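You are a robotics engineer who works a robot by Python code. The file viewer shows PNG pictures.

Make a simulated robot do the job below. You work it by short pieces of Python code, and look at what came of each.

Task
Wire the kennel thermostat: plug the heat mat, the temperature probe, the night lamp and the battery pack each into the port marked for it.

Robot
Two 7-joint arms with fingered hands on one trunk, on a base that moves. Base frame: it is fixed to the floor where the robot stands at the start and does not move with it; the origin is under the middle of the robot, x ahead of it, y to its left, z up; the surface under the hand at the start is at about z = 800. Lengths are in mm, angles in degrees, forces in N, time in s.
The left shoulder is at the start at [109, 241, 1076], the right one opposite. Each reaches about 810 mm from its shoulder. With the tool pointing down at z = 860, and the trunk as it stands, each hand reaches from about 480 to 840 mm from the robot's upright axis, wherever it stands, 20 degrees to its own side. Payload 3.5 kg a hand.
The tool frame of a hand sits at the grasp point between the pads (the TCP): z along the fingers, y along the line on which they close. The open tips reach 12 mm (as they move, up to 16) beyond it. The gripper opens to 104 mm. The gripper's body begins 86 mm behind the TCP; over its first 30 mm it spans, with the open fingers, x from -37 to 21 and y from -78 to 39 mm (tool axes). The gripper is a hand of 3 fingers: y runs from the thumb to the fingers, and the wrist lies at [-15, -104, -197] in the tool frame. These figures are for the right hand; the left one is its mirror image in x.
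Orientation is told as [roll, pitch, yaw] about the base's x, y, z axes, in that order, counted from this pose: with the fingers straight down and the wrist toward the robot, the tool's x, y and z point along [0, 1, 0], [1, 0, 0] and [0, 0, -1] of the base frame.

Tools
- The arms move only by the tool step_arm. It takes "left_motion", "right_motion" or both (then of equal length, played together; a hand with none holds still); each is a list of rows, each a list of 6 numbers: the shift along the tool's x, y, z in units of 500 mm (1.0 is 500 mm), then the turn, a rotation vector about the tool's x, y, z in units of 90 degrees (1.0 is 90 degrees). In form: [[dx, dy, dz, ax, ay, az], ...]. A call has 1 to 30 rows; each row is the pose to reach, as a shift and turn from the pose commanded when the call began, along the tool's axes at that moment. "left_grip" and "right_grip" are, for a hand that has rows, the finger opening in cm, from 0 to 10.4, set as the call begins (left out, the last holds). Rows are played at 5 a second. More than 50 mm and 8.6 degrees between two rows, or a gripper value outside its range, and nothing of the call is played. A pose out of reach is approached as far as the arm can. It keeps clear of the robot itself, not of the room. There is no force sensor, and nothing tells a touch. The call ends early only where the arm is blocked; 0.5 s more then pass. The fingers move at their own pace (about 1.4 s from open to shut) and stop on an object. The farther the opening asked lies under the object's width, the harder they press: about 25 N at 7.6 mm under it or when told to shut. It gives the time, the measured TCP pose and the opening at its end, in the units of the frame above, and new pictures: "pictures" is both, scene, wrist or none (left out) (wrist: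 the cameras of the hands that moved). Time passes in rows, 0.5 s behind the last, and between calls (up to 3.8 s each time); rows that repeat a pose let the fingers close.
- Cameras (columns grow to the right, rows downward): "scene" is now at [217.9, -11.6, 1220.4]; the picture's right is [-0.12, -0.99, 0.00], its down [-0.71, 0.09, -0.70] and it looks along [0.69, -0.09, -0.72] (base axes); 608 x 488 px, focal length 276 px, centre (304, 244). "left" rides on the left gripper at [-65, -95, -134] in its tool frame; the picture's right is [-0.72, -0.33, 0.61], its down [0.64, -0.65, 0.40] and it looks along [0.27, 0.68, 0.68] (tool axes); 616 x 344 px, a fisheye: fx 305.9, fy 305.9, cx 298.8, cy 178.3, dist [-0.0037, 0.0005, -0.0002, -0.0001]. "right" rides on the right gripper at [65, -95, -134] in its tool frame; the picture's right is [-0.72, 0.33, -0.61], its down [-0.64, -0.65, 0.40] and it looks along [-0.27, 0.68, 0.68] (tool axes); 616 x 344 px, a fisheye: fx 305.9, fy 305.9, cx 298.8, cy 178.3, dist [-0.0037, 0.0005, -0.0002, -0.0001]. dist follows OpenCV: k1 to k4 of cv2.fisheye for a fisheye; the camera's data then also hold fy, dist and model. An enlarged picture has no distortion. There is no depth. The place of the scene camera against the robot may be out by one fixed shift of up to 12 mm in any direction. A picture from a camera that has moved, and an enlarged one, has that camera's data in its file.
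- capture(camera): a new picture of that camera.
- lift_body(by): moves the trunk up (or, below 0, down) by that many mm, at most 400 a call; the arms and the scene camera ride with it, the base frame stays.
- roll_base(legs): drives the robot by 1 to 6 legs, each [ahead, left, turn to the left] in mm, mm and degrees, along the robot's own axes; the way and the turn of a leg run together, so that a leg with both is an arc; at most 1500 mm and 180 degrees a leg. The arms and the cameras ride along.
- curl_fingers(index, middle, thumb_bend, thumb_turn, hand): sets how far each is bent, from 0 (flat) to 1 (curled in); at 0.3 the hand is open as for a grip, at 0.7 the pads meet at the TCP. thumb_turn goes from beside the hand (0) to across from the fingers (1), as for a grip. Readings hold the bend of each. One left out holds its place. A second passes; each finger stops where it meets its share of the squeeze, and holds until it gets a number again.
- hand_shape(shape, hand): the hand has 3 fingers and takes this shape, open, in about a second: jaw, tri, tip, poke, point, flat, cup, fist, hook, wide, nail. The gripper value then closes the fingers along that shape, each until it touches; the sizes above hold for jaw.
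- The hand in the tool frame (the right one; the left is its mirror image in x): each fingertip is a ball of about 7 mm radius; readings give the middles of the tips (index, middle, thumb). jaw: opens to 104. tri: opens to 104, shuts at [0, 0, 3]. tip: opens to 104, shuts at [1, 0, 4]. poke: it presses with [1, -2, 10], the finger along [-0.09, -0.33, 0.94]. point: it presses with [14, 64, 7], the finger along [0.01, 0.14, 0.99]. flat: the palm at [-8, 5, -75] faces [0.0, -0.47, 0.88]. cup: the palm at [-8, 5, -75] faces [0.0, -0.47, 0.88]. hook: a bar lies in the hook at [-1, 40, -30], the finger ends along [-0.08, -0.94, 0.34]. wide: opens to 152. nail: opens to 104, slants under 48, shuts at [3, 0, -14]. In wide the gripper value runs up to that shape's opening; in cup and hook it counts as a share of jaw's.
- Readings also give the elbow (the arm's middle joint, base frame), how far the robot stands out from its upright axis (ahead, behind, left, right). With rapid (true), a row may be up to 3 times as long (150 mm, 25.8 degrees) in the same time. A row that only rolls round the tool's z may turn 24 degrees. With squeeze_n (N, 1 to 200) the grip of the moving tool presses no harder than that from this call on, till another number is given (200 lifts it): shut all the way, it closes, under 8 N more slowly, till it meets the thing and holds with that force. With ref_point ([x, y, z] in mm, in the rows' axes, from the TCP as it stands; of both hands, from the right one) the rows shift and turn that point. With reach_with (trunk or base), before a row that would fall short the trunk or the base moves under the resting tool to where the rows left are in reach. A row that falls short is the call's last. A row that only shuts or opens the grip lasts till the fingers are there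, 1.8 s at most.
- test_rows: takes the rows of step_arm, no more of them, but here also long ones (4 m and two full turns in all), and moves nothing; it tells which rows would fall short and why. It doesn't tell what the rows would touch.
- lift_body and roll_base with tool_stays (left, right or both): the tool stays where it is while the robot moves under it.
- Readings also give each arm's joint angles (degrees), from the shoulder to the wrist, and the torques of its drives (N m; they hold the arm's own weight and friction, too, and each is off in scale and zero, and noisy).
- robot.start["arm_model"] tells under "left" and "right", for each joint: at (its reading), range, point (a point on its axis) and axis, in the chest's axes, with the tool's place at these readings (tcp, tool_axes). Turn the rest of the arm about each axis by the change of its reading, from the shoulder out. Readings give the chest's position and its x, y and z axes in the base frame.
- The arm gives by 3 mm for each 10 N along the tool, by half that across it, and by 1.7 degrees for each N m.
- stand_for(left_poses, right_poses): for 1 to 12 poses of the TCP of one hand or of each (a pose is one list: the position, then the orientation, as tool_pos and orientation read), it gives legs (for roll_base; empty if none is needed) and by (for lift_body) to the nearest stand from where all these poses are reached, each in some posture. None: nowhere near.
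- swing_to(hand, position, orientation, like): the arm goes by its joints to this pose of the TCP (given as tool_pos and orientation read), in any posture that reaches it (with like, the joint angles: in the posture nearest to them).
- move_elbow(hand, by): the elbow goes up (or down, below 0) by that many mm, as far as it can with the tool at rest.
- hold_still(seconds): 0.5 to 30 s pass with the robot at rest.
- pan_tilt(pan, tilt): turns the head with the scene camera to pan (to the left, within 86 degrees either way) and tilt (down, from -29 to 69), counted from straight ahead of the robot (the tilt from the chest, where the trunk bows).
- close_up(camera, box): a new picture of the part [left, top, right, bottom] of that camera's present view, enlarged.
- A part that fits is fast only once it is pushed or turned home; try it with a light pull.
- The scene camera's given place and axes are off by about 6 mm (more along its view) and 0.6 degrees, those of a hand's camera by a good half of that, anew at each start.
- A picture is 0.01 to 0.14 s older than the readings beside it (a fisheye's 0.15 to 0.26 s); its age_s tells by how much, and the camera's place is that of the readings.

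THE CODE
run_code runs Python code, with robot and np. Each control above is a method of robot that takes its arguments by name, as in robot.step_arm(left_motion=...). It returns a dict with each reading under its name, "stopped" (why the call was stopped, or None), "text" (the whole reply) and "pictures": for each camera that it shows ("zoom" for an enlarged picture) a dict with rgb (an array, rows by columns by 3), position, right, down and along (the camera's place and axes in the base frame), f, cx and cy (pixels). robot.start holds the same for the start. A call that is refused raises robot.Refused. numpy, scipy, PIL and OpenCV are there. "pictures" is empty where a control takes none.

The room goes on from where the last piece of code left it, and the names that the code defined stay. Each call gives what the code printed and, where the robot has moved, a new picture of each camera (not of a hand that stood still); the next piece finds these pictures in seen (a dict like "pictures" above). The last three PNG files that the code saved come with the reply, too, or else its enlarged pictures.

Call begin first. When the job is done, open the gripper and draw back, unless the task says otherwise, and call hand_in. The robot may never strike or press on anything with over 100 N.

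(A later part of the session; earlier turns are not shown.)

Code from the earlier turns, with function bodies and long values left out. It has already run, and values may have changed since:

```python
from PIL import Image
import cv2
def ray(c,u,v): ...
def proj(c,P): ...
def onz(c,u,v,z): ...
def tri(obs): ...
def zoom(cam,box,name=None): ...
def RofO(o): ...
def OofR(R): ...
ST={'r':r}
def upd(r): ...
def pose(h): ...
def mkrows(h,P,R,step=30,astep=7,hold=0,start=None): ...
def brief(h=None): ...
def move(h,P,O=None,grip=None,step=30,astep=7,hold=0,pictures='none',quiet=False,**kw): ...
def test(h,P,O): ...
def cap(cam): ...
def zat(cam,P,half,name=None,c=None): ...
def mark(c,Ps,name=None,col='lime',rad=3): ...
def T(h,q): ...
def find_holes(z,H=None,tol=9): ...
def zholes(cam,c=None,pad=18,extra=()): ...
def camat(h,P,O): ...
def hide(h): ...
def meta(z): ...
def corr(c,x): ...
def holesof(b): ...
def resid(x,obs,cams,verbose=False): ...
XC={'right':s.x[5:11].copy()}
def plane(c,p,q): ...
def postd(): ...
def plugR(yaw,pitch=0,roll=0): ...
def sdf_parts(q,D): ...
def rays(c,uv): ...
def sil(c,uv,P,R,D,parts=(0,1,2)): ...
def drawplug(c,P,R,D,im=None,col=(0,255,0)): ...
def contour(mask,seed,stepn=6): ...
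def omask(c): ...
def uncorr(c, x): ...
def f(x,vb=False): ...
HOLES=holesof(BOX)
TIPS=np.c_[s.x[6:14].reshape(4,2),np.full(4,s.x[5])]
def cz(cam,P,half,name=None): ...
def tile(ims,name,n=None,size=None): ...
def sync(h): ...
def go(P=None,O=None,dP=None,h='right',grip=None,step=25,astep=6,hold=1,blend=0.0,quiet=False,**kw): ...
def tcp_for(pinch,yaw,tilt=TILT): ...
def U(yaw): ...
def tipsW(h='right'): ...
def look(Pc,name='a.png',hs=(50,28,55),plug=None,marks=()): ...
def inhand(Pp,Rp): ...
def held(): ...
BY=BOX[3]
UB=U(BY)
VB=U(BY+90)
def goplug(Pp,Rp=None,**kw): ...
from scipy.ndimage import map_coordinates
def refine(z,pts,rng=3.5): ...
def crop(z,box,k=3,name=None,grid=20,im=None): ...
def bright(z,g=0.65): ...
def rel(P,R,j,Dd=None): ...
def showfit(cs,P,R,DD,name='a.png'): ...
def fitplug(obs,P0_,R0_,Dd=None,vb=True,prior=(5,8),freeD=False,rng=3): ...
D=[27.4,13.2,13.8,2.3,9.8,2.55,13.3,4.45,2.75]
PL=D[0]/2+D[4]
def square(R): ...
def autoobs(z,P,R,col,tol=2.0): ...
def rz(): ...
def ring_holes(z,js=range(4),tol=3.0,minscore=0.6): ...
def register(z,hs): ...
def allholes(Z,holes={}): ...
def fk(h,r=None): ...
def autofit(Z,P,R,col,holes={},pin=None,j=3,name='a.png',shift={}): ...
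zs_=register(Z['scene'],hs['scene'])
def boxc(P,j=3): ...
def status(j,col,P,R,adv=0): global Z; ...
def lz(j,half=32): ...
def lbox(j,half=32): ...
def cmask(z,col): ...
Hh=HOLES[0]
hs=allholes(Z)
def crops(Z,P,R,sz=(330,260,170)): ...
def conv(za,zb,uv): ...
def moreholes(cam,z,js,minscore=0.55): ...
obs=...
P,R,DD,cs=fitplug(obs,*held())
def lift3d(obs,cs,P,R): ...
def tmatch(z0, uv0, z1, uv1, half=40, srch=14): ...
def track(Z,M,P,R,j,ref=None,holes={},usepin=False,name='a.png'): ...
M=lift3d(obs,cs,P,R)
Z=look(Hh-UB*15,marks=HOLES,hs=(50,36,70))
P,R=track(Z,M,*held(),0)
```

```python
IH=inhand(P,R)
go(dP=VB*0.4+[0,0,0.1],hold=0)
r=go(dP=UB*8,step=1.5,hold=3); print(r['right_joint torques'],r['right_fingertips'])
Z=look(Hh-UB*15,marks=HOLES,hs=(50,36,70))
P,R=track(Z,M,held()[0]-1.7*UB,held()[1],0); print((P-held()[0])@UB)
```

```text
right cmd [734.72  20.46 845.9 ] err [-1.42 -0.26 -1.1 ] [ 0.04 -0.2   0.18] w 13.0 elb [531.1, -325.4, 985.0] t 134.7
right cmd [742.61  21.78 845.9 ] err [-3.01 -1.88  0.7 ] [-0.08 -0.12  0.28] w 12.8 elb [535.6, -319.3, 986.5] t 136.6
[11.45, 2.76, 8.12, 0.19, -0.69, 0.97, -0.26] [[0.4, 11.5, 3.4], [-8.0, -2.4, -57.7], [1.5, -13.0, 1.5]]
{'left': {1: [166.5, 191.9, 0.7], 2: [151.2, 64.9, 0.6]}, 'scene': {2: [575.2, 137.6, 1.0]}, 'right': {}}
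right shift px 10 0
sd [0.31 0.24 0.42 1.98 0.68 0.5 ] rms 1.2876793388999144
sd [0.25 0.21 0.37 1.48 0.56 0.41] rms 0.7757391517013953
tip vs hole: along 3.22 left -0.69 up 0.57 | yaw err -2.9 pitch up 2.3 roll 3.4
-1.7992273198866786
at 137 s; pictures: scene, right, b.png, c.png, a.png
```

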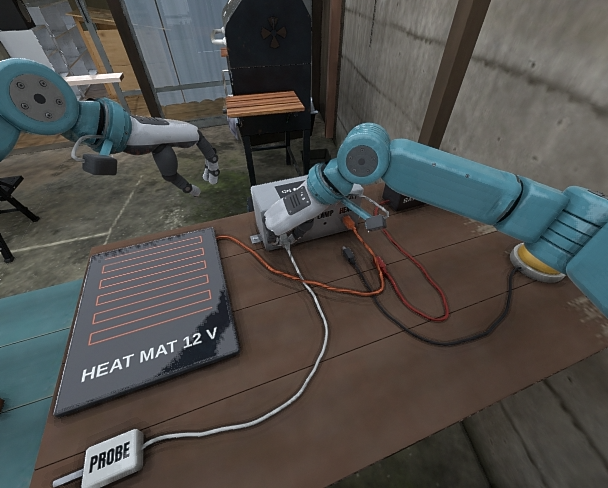

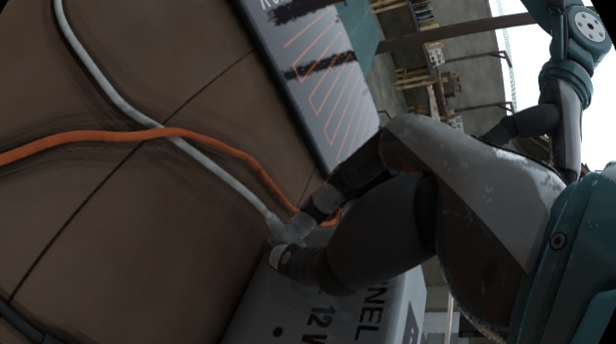

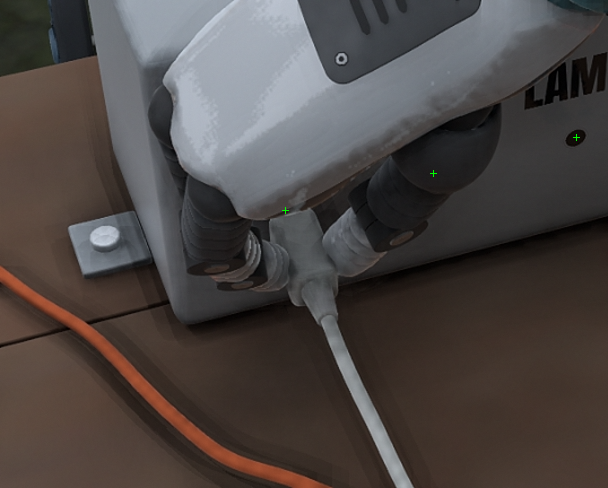

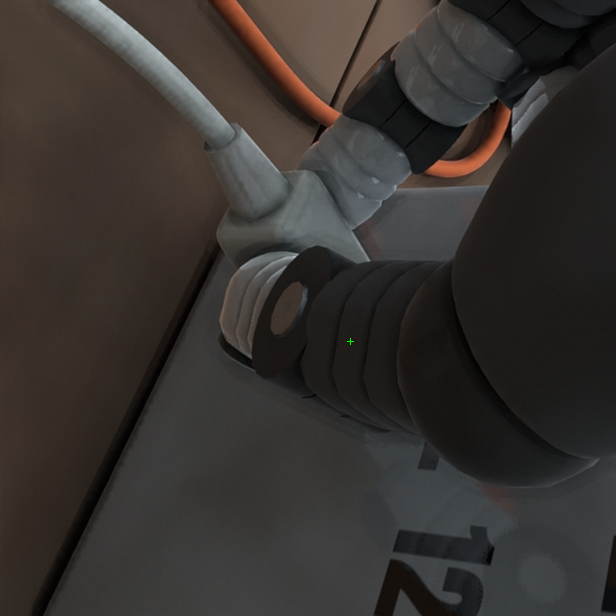

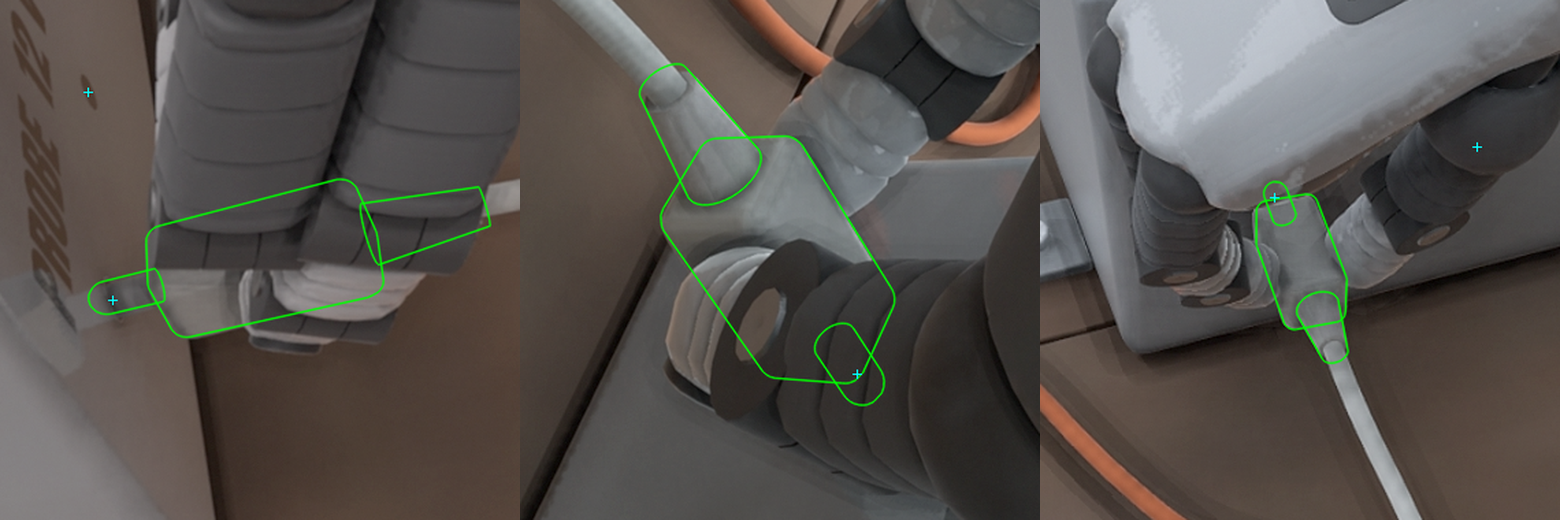

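```python
LB=lbox(0,40); ims=[]
def snap(): ims.append(bright(zoom('left',LB)))
go(dP=-VB*1.0,hold=3,grip=0,squeeze_n=19); snap()
for d,l in ((4,0.5),(4,0.3),(3,0)):
    r=go(dP=UB*d-VB*l,step=1,hold=3); print(r['right_joint torques'],r['right_fingertips']); snap()
Z=look(Hh-UB*15,marks=HOLES,hs=(50,36,70))
tile(ims,'a.png',size=400)
```

```text
right cmd [742.77  20.79 845.9 ] err [-2.67 -0.69  0.7 ] [-0.08 -0.12  0.28] w 12.0 elb [536.7, -318.0, 984.4] t 137.7
right cmd [746.8   20.96 845.9 ] err [-4.5  -0.26  0.8 ] [ 0.01 -0.01  0.38] w 12.0 elb [533.5, -316.8, 987.2] t 139.5
[11.69, 3.35, 8.67, -1.43, -1.46, 1.48, -0.46] [[0.4, 11.5, 3.4], [-8.1, -3.1, -58.2], [1.2, -11.4, 2.3]]
right cmd [750.8   21.33 845.9 ] err [-4.3  -1.93  1.6 ] [ 0.01 -0.01  0.38] w 12.0 elb [538.0, -315.2, 987.7] t 141.2
[12.48, 3.6, 8.88, -1.07, -1.44, 1.37, -0.41] [[0.4, 11.5, 3.4], [-8.1, -3.1, -58.2], [1.2, -11.5, 2.1]]
right cmd [753.76  21.82 845.9 ] err [-6.56 -1.92  1.  ] [-0.03  0.19  0.48] w 12.1 elb [538.2, -315.3, 986.1] t 142.7
[13.51, 4.17, 9.78, -2.12, -2.15, 1.94, -0.58] [[0.4, 11.5, 3.4], [-8.1, -3.1, -58.2], [1.2, -11.5, 2.1]]
at 143 s; pictures: scene, right, b.png, c.png, a.png
```

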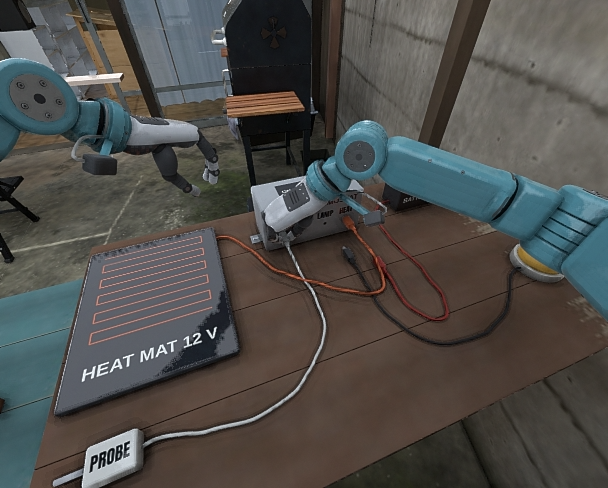

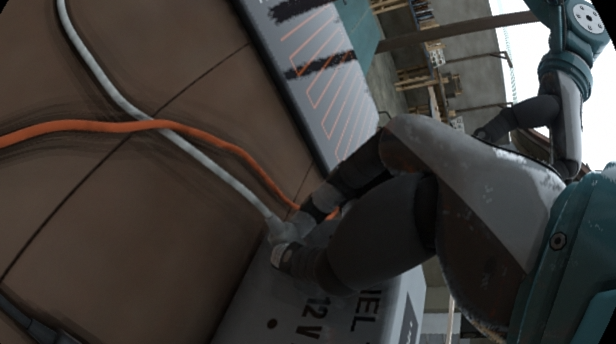

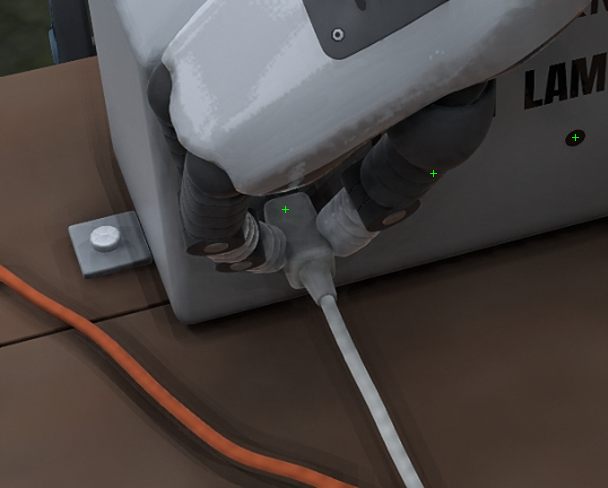

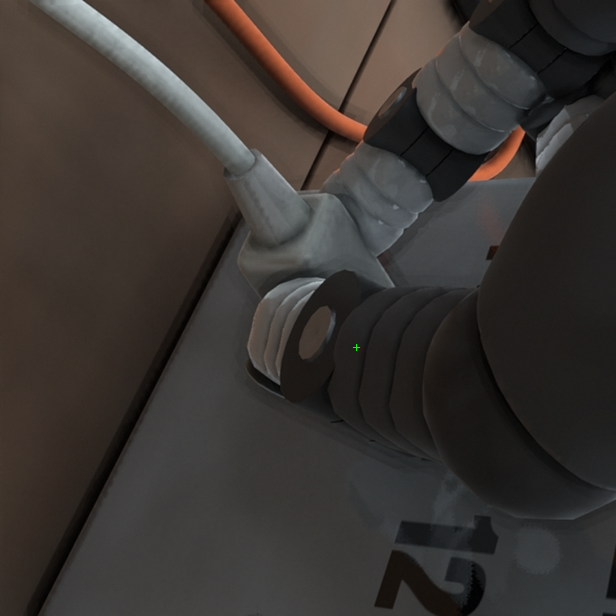

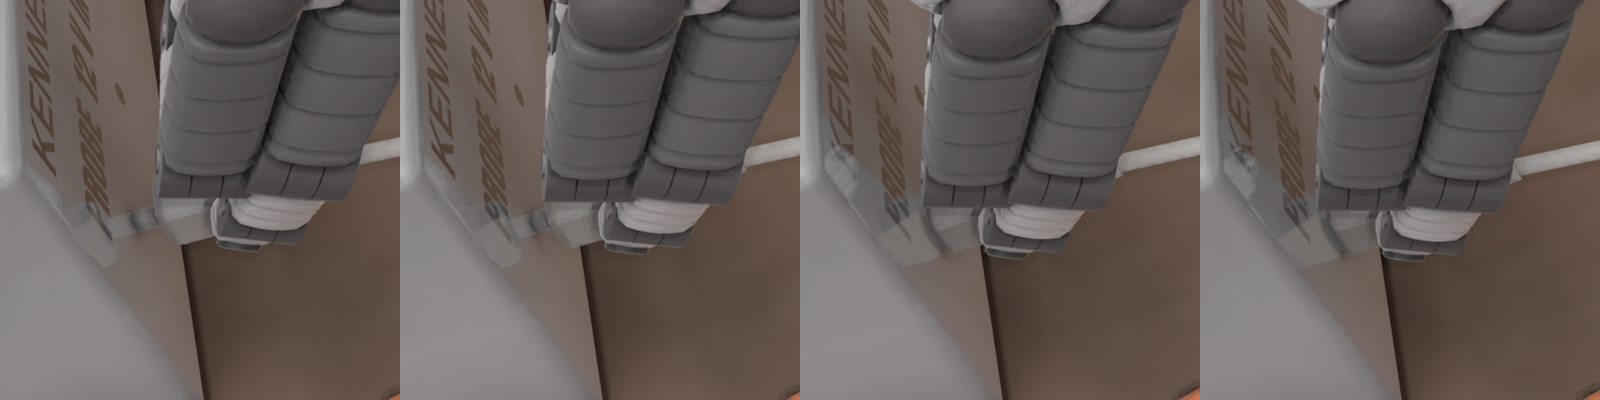

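```python
ims=[]
r=go(dP=-UB*6,step=1.5,hold=2); print(r['right_joint torques']); snap()
r=go(dP=-UB*2.2,step=1,hold=3); print(r['right_joint torques']); snap()
r=go(dP=UB*4.5,step=1.5,hold=2); print(r['right_joint torques'])
r=go(dP=-UB*2.2,step=1.5,hold=1)
r=go(grip=28,hold=5)
r=go(dP=-UB*6+[0,0,20],step=7)
r=go(dP=-UB*25+[0,0,50],step=15,hold=2)
go([720,-110,915],[-20,0,90],step=20,hold=2,blend=0.3)
snap()
tile(ims,'a.png',size=520)
KC=np.r_[TIPS[2,:2],807]-21*U(10)
Image.fromarray(bright(cz('scene',KC,50),0.8)).save('b.png')
Image.fromarray(bright(cz('right',KC,110),0.8)).save('c.png')
```

```text
right cmd [747.84  20.83 845.9 ] err [-1.54 -0.83  0.6 ] [ 0.12 -0.09  0.28] w 11.8 elb [536.1, -318.7, 984.1] t 144.2
[11.83, 3.38, 8.73, 0.35, -0.55, 0.72, -0.26]
right cmd [745.67  20.47 845.9 ] err [-0.67 -0.77  0.1 ] [ 0.07 -0.4   0.08] w 11.4 elb [534.8, -318.9, 984.7] t 145.5
[11.57, 2.38, 7.91, 1.74, 0.22, 0.28, -0.08]
right cmd [750.11  21.21 845.9 ] err [-3.81 -0.51  1.  ] [0.07 0.21 0.28] w 11.5 elb [537.3, -317.4, 985.6] t 146.6
[12.77, 2.61, 8.81, -0.32, -1.05, 1.38, -0.36]
right cmd [747.94  20.85 845.9 ] err [-1.94 -0.15  0.8 ] [-0.09 -0.02  0.28] w 11.3 elb [538.2, -315.7, 984.1] t 147.3
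right cmd [747.94  20.85 845.9 ] err [ 0.86 -0.35  0.9 ] [ 0.02 -0.1   0.28] w 30.3 elb [538.2, -315.7, 984.1] t 149.5
right cmd [742.02  19.86 865.9 ] err [-0.12 -0.86  0.2 ] [ 0.02 -0.1   0.28] w 30.3 elb [540.4, -316.6, 990.3] t 150.6
right cmd [717.36  15.73 915.9 ] err [-1.16 -2.23  0.5 ] [-0.08 -0.12  0.08] w 30.3 elb [539.3, -327.2, 1009.1] t 151.9
right cmd [ 720. -110.  915.] err [-0.2 -1.9 -1.2] [-0.2  0.1  0.2] w 30.3 elb [473.4, -405.3, 1028.6] t 154.0
at 154 s; pictures: scene, right, a.png, b.png, c.png
```

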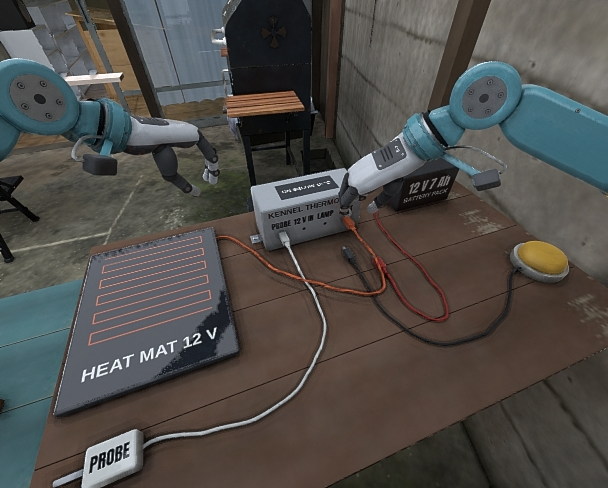

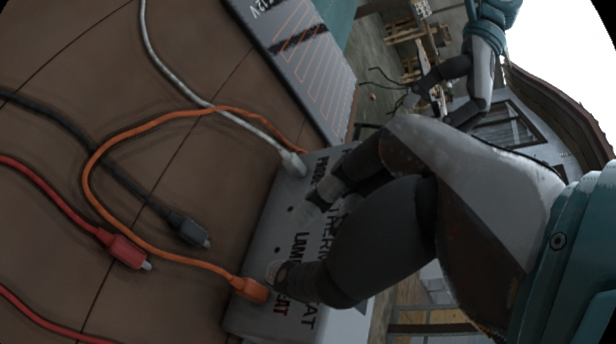

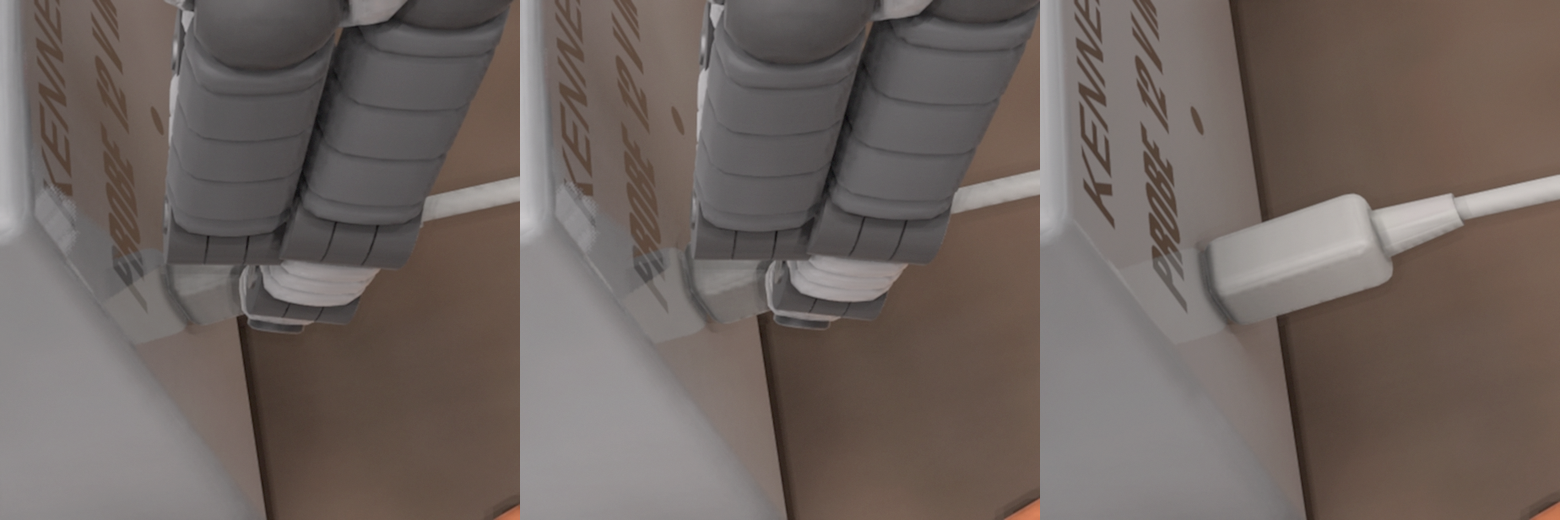

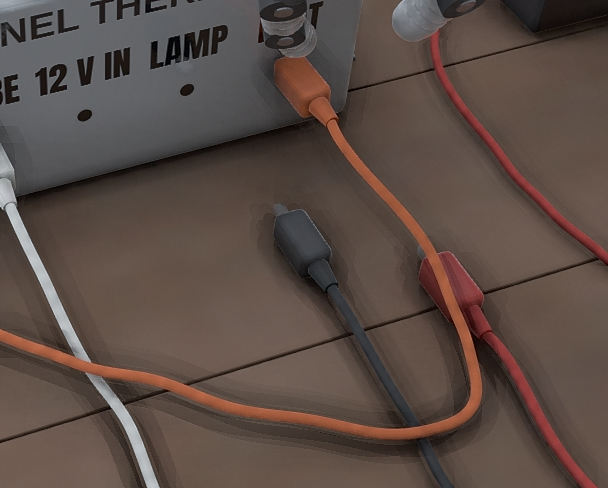

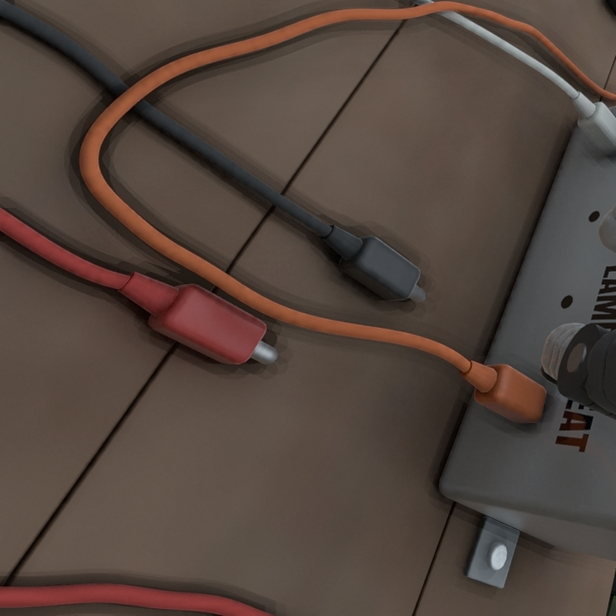

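```python
Z=look(KC+15*UB+[0,0,10],marks=HOLES,hs=(60,40,90))
P,R=autofit(Z,KC,plugR(10),'black',j=2,name='a.png'); print(P)
PC=np.r_[P[:2],807]; PY=np.degrees(np.arctan2(R[1,0],R[0,0])); print(PC,PY)
def cable3d(col,xs,y0,cams=('left','scene','right'),half=(110,70,130),zr=(800,850),yr=40):
    ZZ=[cz(k,[np.mean(xs),y0,815],h) for k,h in zip(cams,half)]
    dts=[]
    for z in ZZ:
        m=cmask(z,col).astype(np.uint8); dts.append(cv2.distanceTransform(m,cv2.DIST_L2,3)-cv2.distanceTransform(1-m,cv2.DIST_L2,3))
    out=[]
    for x in xs:
        yy,zz=np.meshgrid(np.arange(y0-yr,y0+yr,0.5),np.arange(*zr,0.5)); Q=np.stack([np.full_like(yy,x),yy,zz],-1); S=0
        for z,dt in zip(ZZ,dts):
            q=Q-z['position']; a=q@z['along']; S=S+np.clip(map_coordinates(dt,[z['cy']+z['f']*(q@z['down'])/a,z['cx']+z['f']*(q@z['right'])/a],order=1,mode='nearest')*a/z['f'],-4,2)
        k=np.unravel_index(S.argmax(),S.shape); out.append(np.r_[Q[k],S.max()])
    return np.array(out)
def cmask(z,col):
    f=cv2.GaussianBlur(z['rgb'],(0,0),0.8).astype(float)+1; R_,G,B=f[...,0],f[...,1],f[...,2]
    if col=='orange': return ((R_>1.62*G)&(R_>2.2*B)|((R_-G>38)&(R_>1.45*G)))&(G>1.15*B)
    if col=='red': return ((R_>1.9*G)|((R_-G>45)&(R_>1.5*G)))&(G<1.25*B)
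    if col=='white': return (B>0.82*R_)&(G>62)
    if col=='black': return (B>0.92*R_)&(G<90)
print(cable3d('orange',np.arange(740,610,-15),-130))
```

```text
{'left': {1: [71.6, 501.9, 0.7], 2: [61.8, 420.1, 0.5]}, 'scene': {1: [47.8, 137.8, 1.0], 2: [175.7, 105.8, 1.0]}, 'right': {1: [586.1, 175.8, 1.0], 2: [549.2, 291.1, 1.0]}}
sd [0.18 0.15 0.22 1.27 0.35 0.24] rms 2.686936378710927
sd [0.17 0.14 0.21 1.26 0.36 0.25] rms 1.3528700177279886
sd [0.17 0.14 0.21 1.28 0.41 0.25] rms 1.2809273361731957
tip vs hole: along -46.88 left -22.46 up -32.82 | yaw err -0.0 pitch up -0.4 roll -1.1
[ 714.48 -101.63  806.79]
[ 714.48 -101.63  807.  ] 9.462727020732833
[[ 740.   -122.5   838.      6.  ]
 [ 725.   -127.    834.5     5.67]
 [ 710.   -134.5   831.      5.25]
 [ 695.   -141.5   825.      5.73]
 [ 680.   -145.5   818.      6.  ]
 [ 665.   -145.5   812.      6.  ]
 [ 650.   -147.5   810.5     6.  ]
 [ 635.   -144.5   808.      5.95]
 [ 620.   -128.5   803.5     6.  ]]
at 154 s; pictures: b.png, c.png, a.png
```

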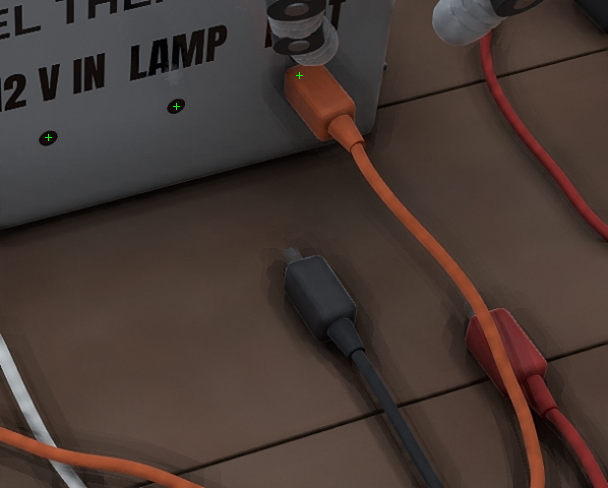

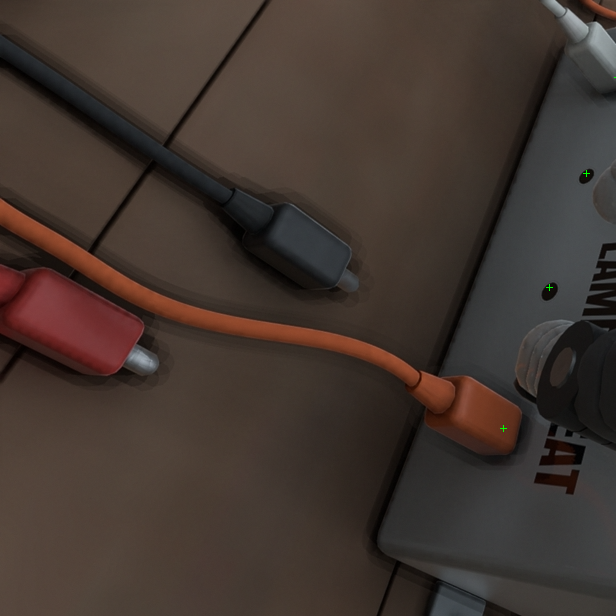

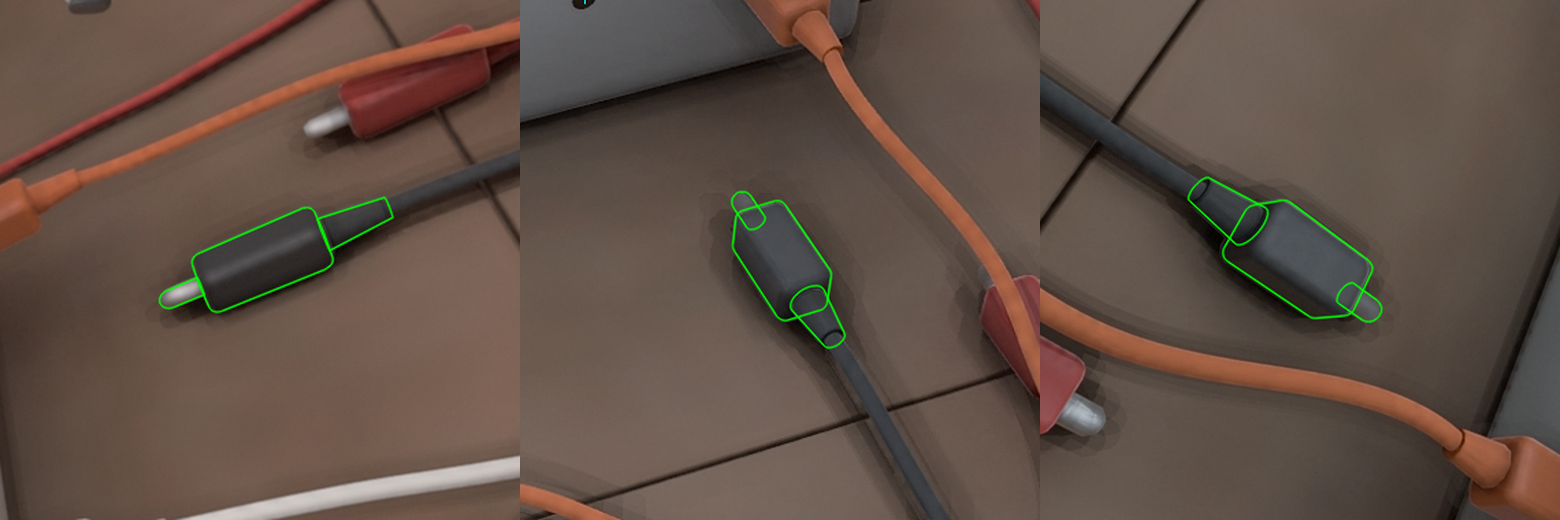

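```python
Pg,O=tcp_for(PC-3*U(PY)+[0,0,1.4],PY)
go(Pg+VB*10+[0,0,55],O,grip=24,blend=0.3,step=15,hold=2)
go(Pg+VB*8+[0,0,18],O,step=8,blend=0.3,hold=2)
go(Pg+VB*2+[0,0,14],O,step=3,hold=1)
print(np.array(tipsW()))
Z=look(PC+[0,0,8],plug=(PC,plugR(PY)),marks=tipsW())
```

```text
right cmd [708.2  -92.54 867.03] err [-0.8   0.34 -1.23] [-0.3  -0.05 -0.16] w 23.4 elb [464.7, -408.1, 1013.6] t 155.3
right cmd [708.53 -94.51 830.03] err [-1.23  0.21  0.87] [-0.1  -0.02  0.34] w 23.9 elb [459.5, -408.8, 1004.3] t 156.8
right cmd [ 709.52 -100.43  826.03] err [-0.32 -0.67  1.17] [-0.1  -0.02  0.34] w 24.4 elb [456.9, -409.5, 1001.2] t 157.7
[[ 707.86  -83.07  823.9 ]
 [ 698.53 -106.82  873.6 ]
 [ 714.06 -120.86  825.36]]
at 158 s; pictures: scene, right, a.png, b.png, c.png
```

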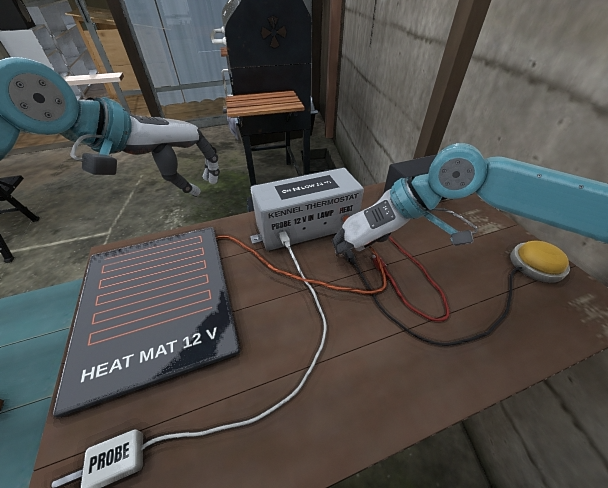

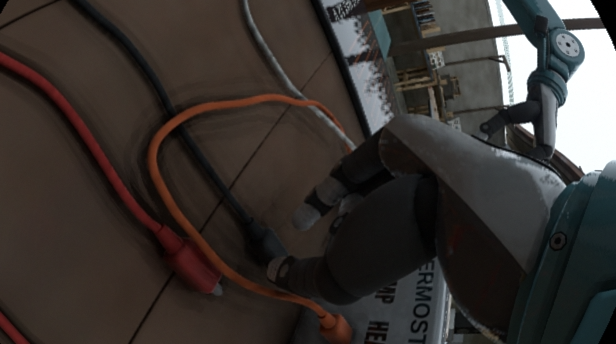

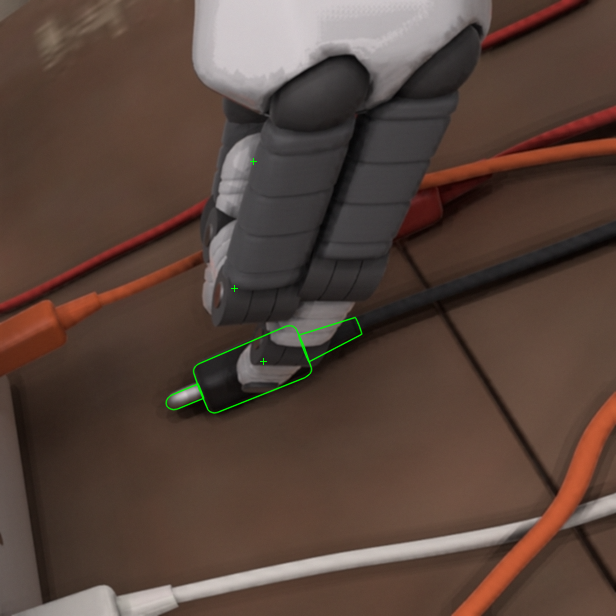

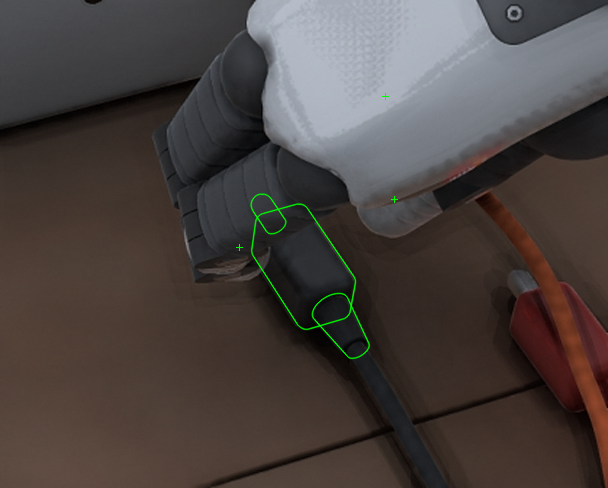

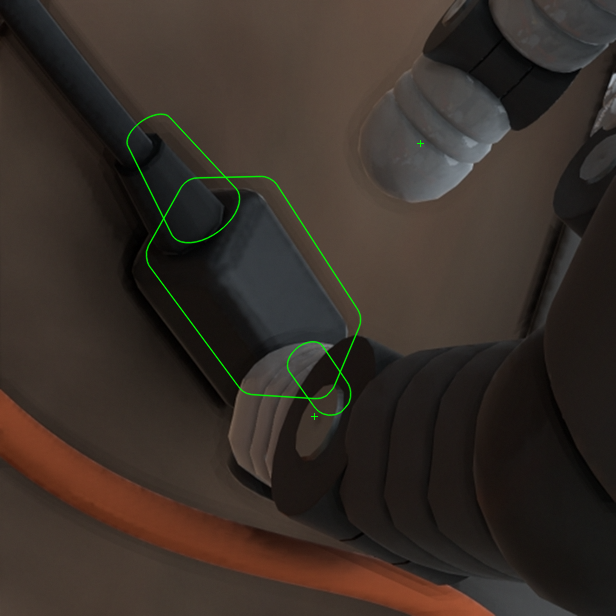

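```python
go(Pg+VB*0.7,O,step=3,hold=2)
print(np.array(tipsW()))
Z=look(PC+[0,0,3],plug=(PC,plugR(PY)),marks=tipsW())
```

```text
right cmd [ 709.74 -101.71  812.03] err [ 0.26 -1.09  1.67] [-0.2  -0.03  0.34] w 24.9 elb [456.4, -409.2, 999.2] t 159.2
[[ 708.66  -84.78  810.37]
 [ 699.32 -108.44  860.11]
 [ 714.84 -121.86  810.73]]
at 159 s; pictures: scene, right, a.png, b.png, c.png
```

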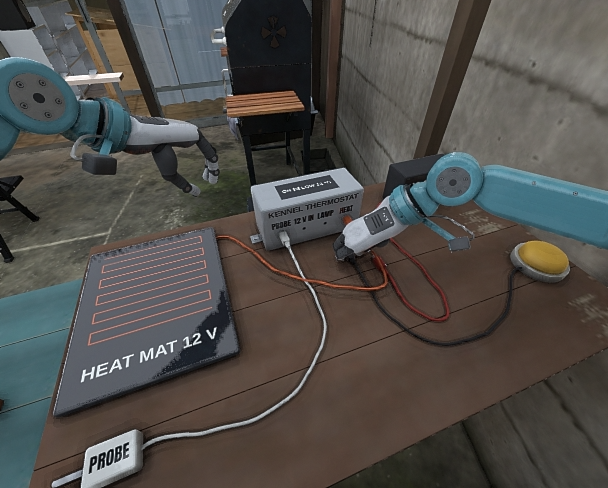

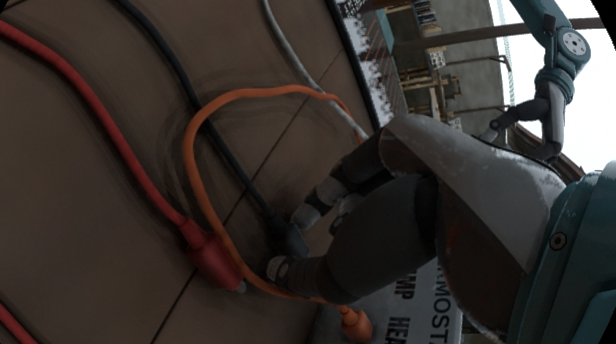

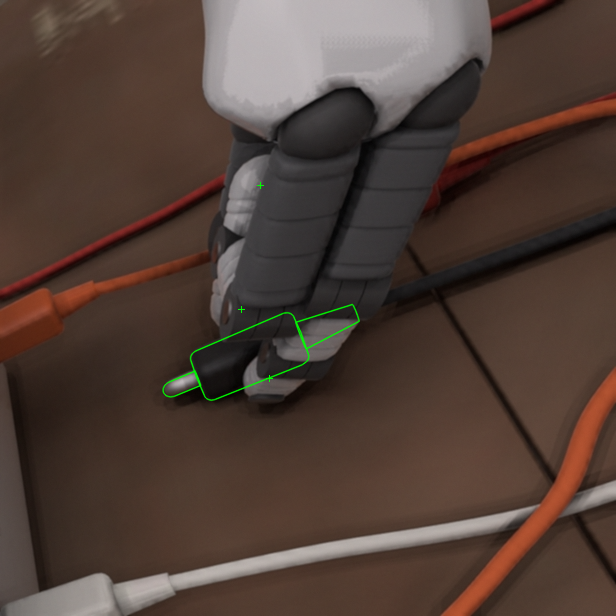

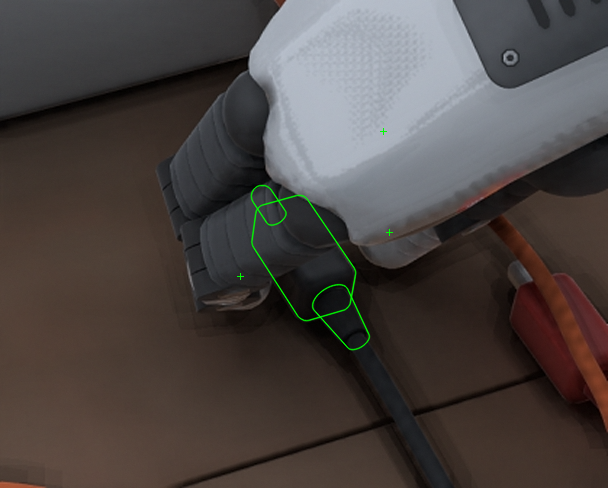

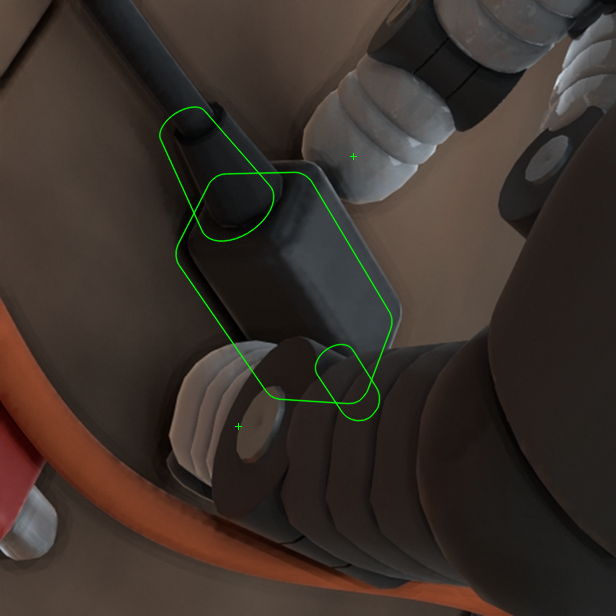

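```python
go(dP=[0,0,-0.3],grip=18,hold=2,squeeze_n=12)
r=go(grip=0,hold=6); print(r['right_fingertips'],r['right_bend'])
IH=inhand(PC,plugR(PY))
go(dP=VB*2+[0,0,8],step=3)
go(dP=VB*14+[0,0,14],step=6,hold=1)
Hh=HOLES[2]
if 5<ST['r']['right_grip_width']<15:
    goplug(Hh-UB*(PL+26),plugR(BY),step=6,hold=6)
print(ST['r']['right_fingertips'])
Z=look(Hh-UB*32,marks=HOLES,hs=(50,40,70))
hs=allholes(Z)
def crops(Z,P,R,sz=(330,260,170),g=0.75):
    for k,nm,s_,kk in zip(('left','right','scene'),('a.png','b.png','c.png'),sz,(3,4,5)):
        z=Z[k]; q=P+R[:,0]*(0 if k=='left' else -10); u,v=proj(z,q); w=s_//2; h=int(w*(0.7 if k=='left' else 1))
        H,W=z['rgb'].shape[:2]; u=int(np.clip(u,w,W-w)); v=int(np.clip(v,h,H-h))
        crop(z,(u-w,v-h,u+w,v+h),kk,nm,im=bright(z,g))
crops(Z,*held(),sz=(340,240,150),g=0.55)
```

```text
right cmd [ 709.74 -101.71  811.73] err [0.26 1.41 1.67] [-0.1  -0.02  0.34] w 19.5 elb [456.4, -409.2, 999.2] t 160.9
right cmd [ 709.74 -101.71  811.73] err [0.26 1.41 1.67] [-0.1  -0.02  0.34] w 6.7 elb [456.4, -409.2, 999.2] t 163.1
[[0.8, 11.1, 3.7], [-7.3, -3.4, -59.0], [0.2, -11.9, 2.9]] [0.66, 1.0, 0.68, 1.0]
right cmd [709.41 -99.74 819.73] err [0.39 1.24 0.57] [-0.12  0.08  0.24] w 6.7 elb [457.8, -407.8, 1000.5] t 164.1
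right cmd [707.1  -85.93 833.73] err [0.8  0.03 1.47] [-0.1  -0.02  0.34] w 6.7 elb [463.1, -406.0, 1000.1] t 165.2
right cmd [726.63 -76.13 844.18] err [-0.63 -0.07 -0.38] [-0.   0.   0.3] w 6.7 elb [481.4, -387.9, 999.9] t 167.5
[[0.8, 11.1, 3.7], [-7.3, -3.4, -59.0], [0.2, -11.9, 2.9]]
{'left': {1: [143.1, 514.2, 0.8], 2: [129.5, 401.5, 0.6]}, 'scene': {1: [133.9, 215.7, 1.0]}, 'right': {0: [479.8, 28.6, 0.6], 2: [377.7, 392.5, 0.7]}}
at 168 s; pictures: scene, right, a.png, b.png, c.png
```

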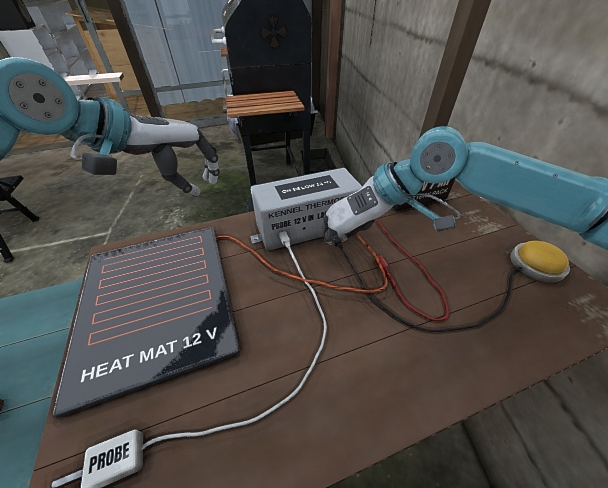

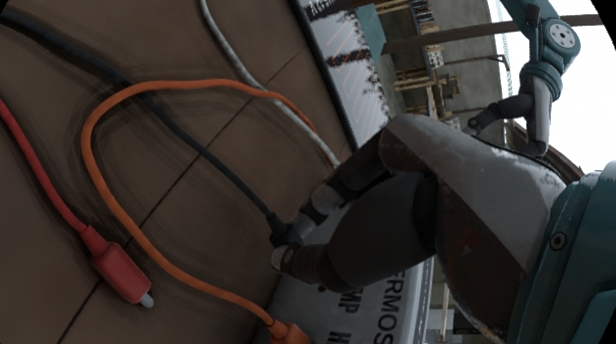

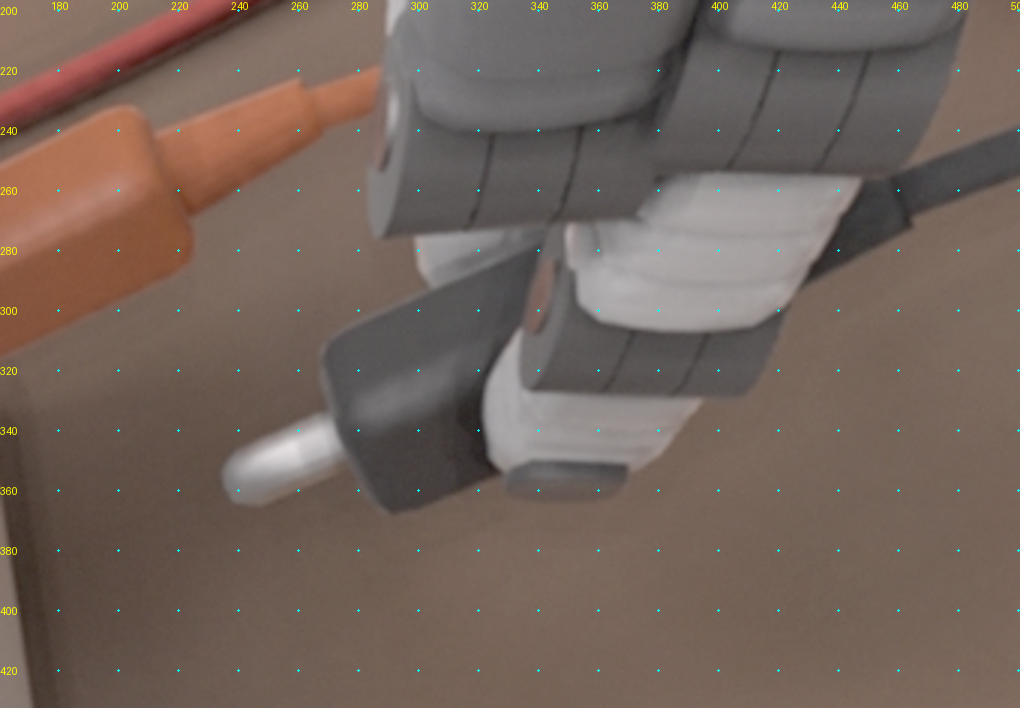

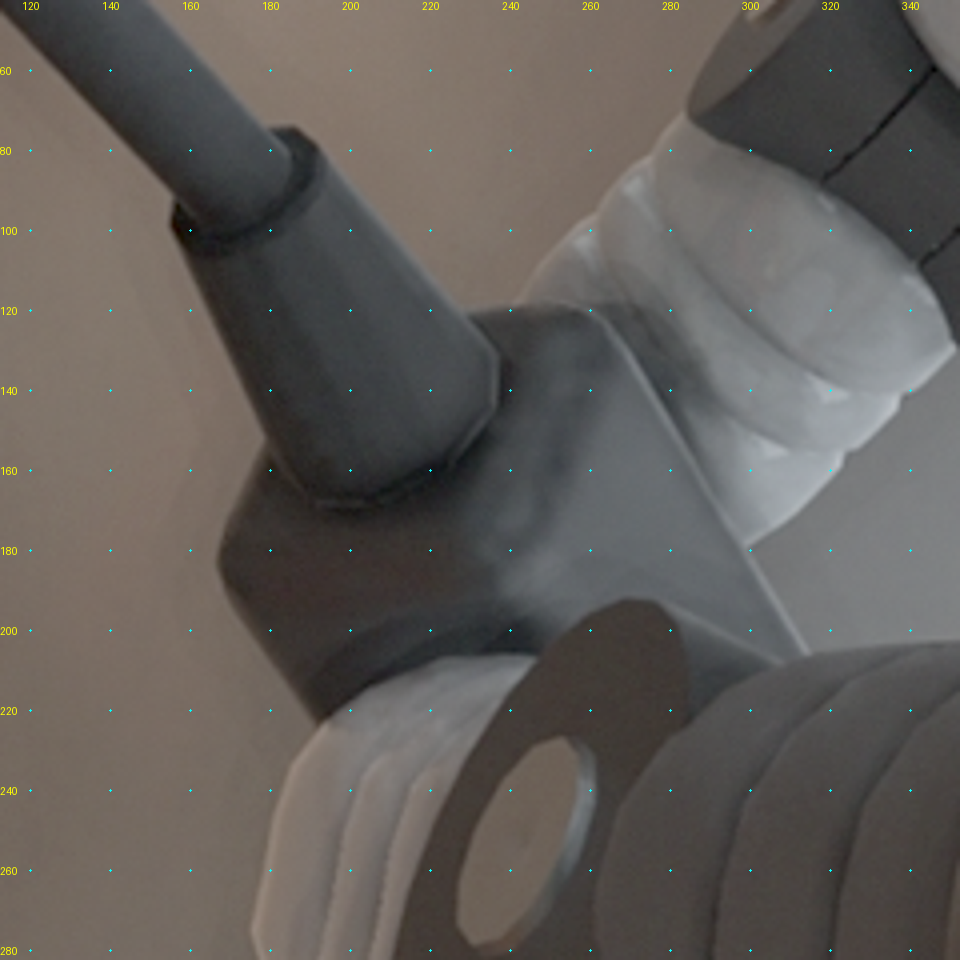

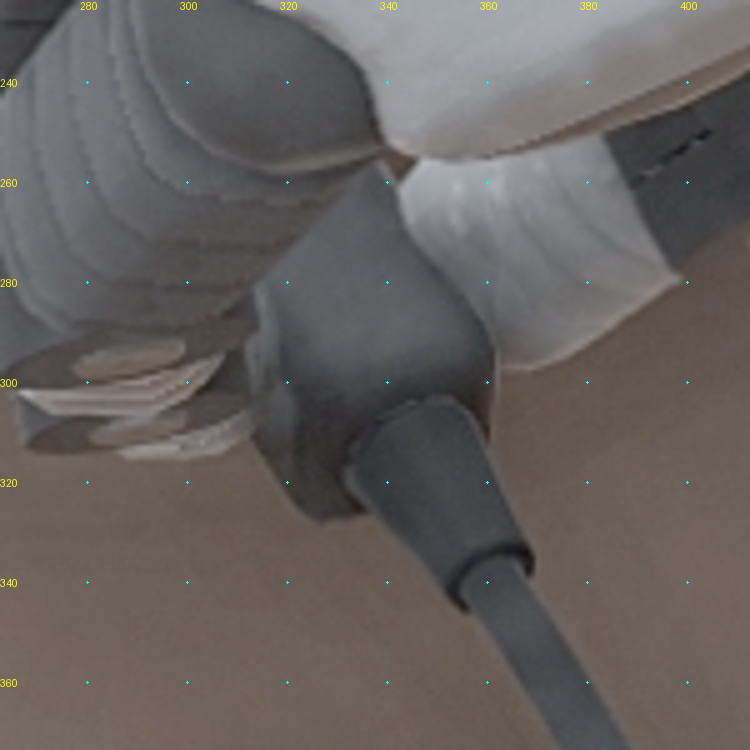

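```python
FREE=[1,2]
def allholes(Z,holes={}):
    hs={}
    for k in Z:
        hs[k]=ring_holes(Z[k],js=FREE,minscore=0.58 if k!='left' else 0.42,tol=3.5); hs[k].update(holes.get(k,{}))
    print({k:{i:np.round(h,1).tolist() for i,h in v.items()} for k,v in hs.items()})
    return hs
hs=allholes(Z)
obs=[dict(z=Z['left'],body=[(335,278),(318,286),(300,294),(283,302),(271,309),(268,317),(271,329),(282,357),(288,366),(295,367),(308,362),(322,356)],pin=[(266,335),(253,341),(241,347),(234.5,355),(236.5,362),(244,365),(256,360),(271,352)],boot=[(436,287),(455,277)],holes=hs['left']),
dict(z=Z['right'],boot=[(194,83),(208,98),(224,115),(160,110),(169,129),(177,146)],body=[(235,120),(250,118),(262,120),(272,133),(285,156),(299,179),(311,199),(174,165),(167,180),(170,192),(180,207),(188,218)],holes=hs['right']),
dict(z=Z['scene'],body=[(345,271),(353,282),(361,293),(361,305),(316,315),(321,324),(328,328)],boot=[(341,329),(351,341),(363,318),(367,330)],holes=hs['scene'])]
P,R,DD,cs=fitplug(obs,*held()); rel(P,R,2); showfit(cs,P,R,DD); print(P-held()[0])
Image.fromarray(np.array(mark(Z['right'],HOLES))).save('b.png')
```

```text
{'left': {1: [143.1, 514.2, 0.8], 2: [129.5, 401.5, 0.6]}, 'scene': {1: [133.9, 215.7, 1.0]}, 'right': {2: [377.7, 392.5, 0.7]}}
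  0 body [-0.29 -0.32 -0.32 -0.32 -0.37 -0.18 -0.2  -0.01 -0.21 -0.39 -0.24 -0.28]
  0 pin [ 0.06 -0.02 -0.13  0.21  0.26  0.17 -0.17 -0.55]
  0 boot [-0.17 -0.08]
  0 hole 1 [0.   0.06]
  0 hole 2 [ 0.08 -0.09]
  1 body [-0.02  0.04 -0.32  0.01  0.31  0.29 -0.52 -0.03 -0.1  -0.1  -0.01 -0.03]
  1 boot [ 0.02 -0.1  -0.2  -0.02  0.01  0.05]
  1 hole 2 [0.02 0.06]
  2 body [-0.62 -0.01  0.01  0.12 -0.1  -0.21 -0.18]
  2 boot [-0.01  0.03 -0.24 -0.11]
  2 hole 1 [-0.07 -0.  ]
sd [0.14 0.15 0.16 1.62 0.42 0.37] rms 0.8494121430797251
tip vs hole: along -26.85 left -0.02 up -1.30 | yaw err 0.5 pitch up 0.6 roll -1.8
[-0.8  -0.37 -1.53]
at 168 s; pictures: a.png, b.png
```

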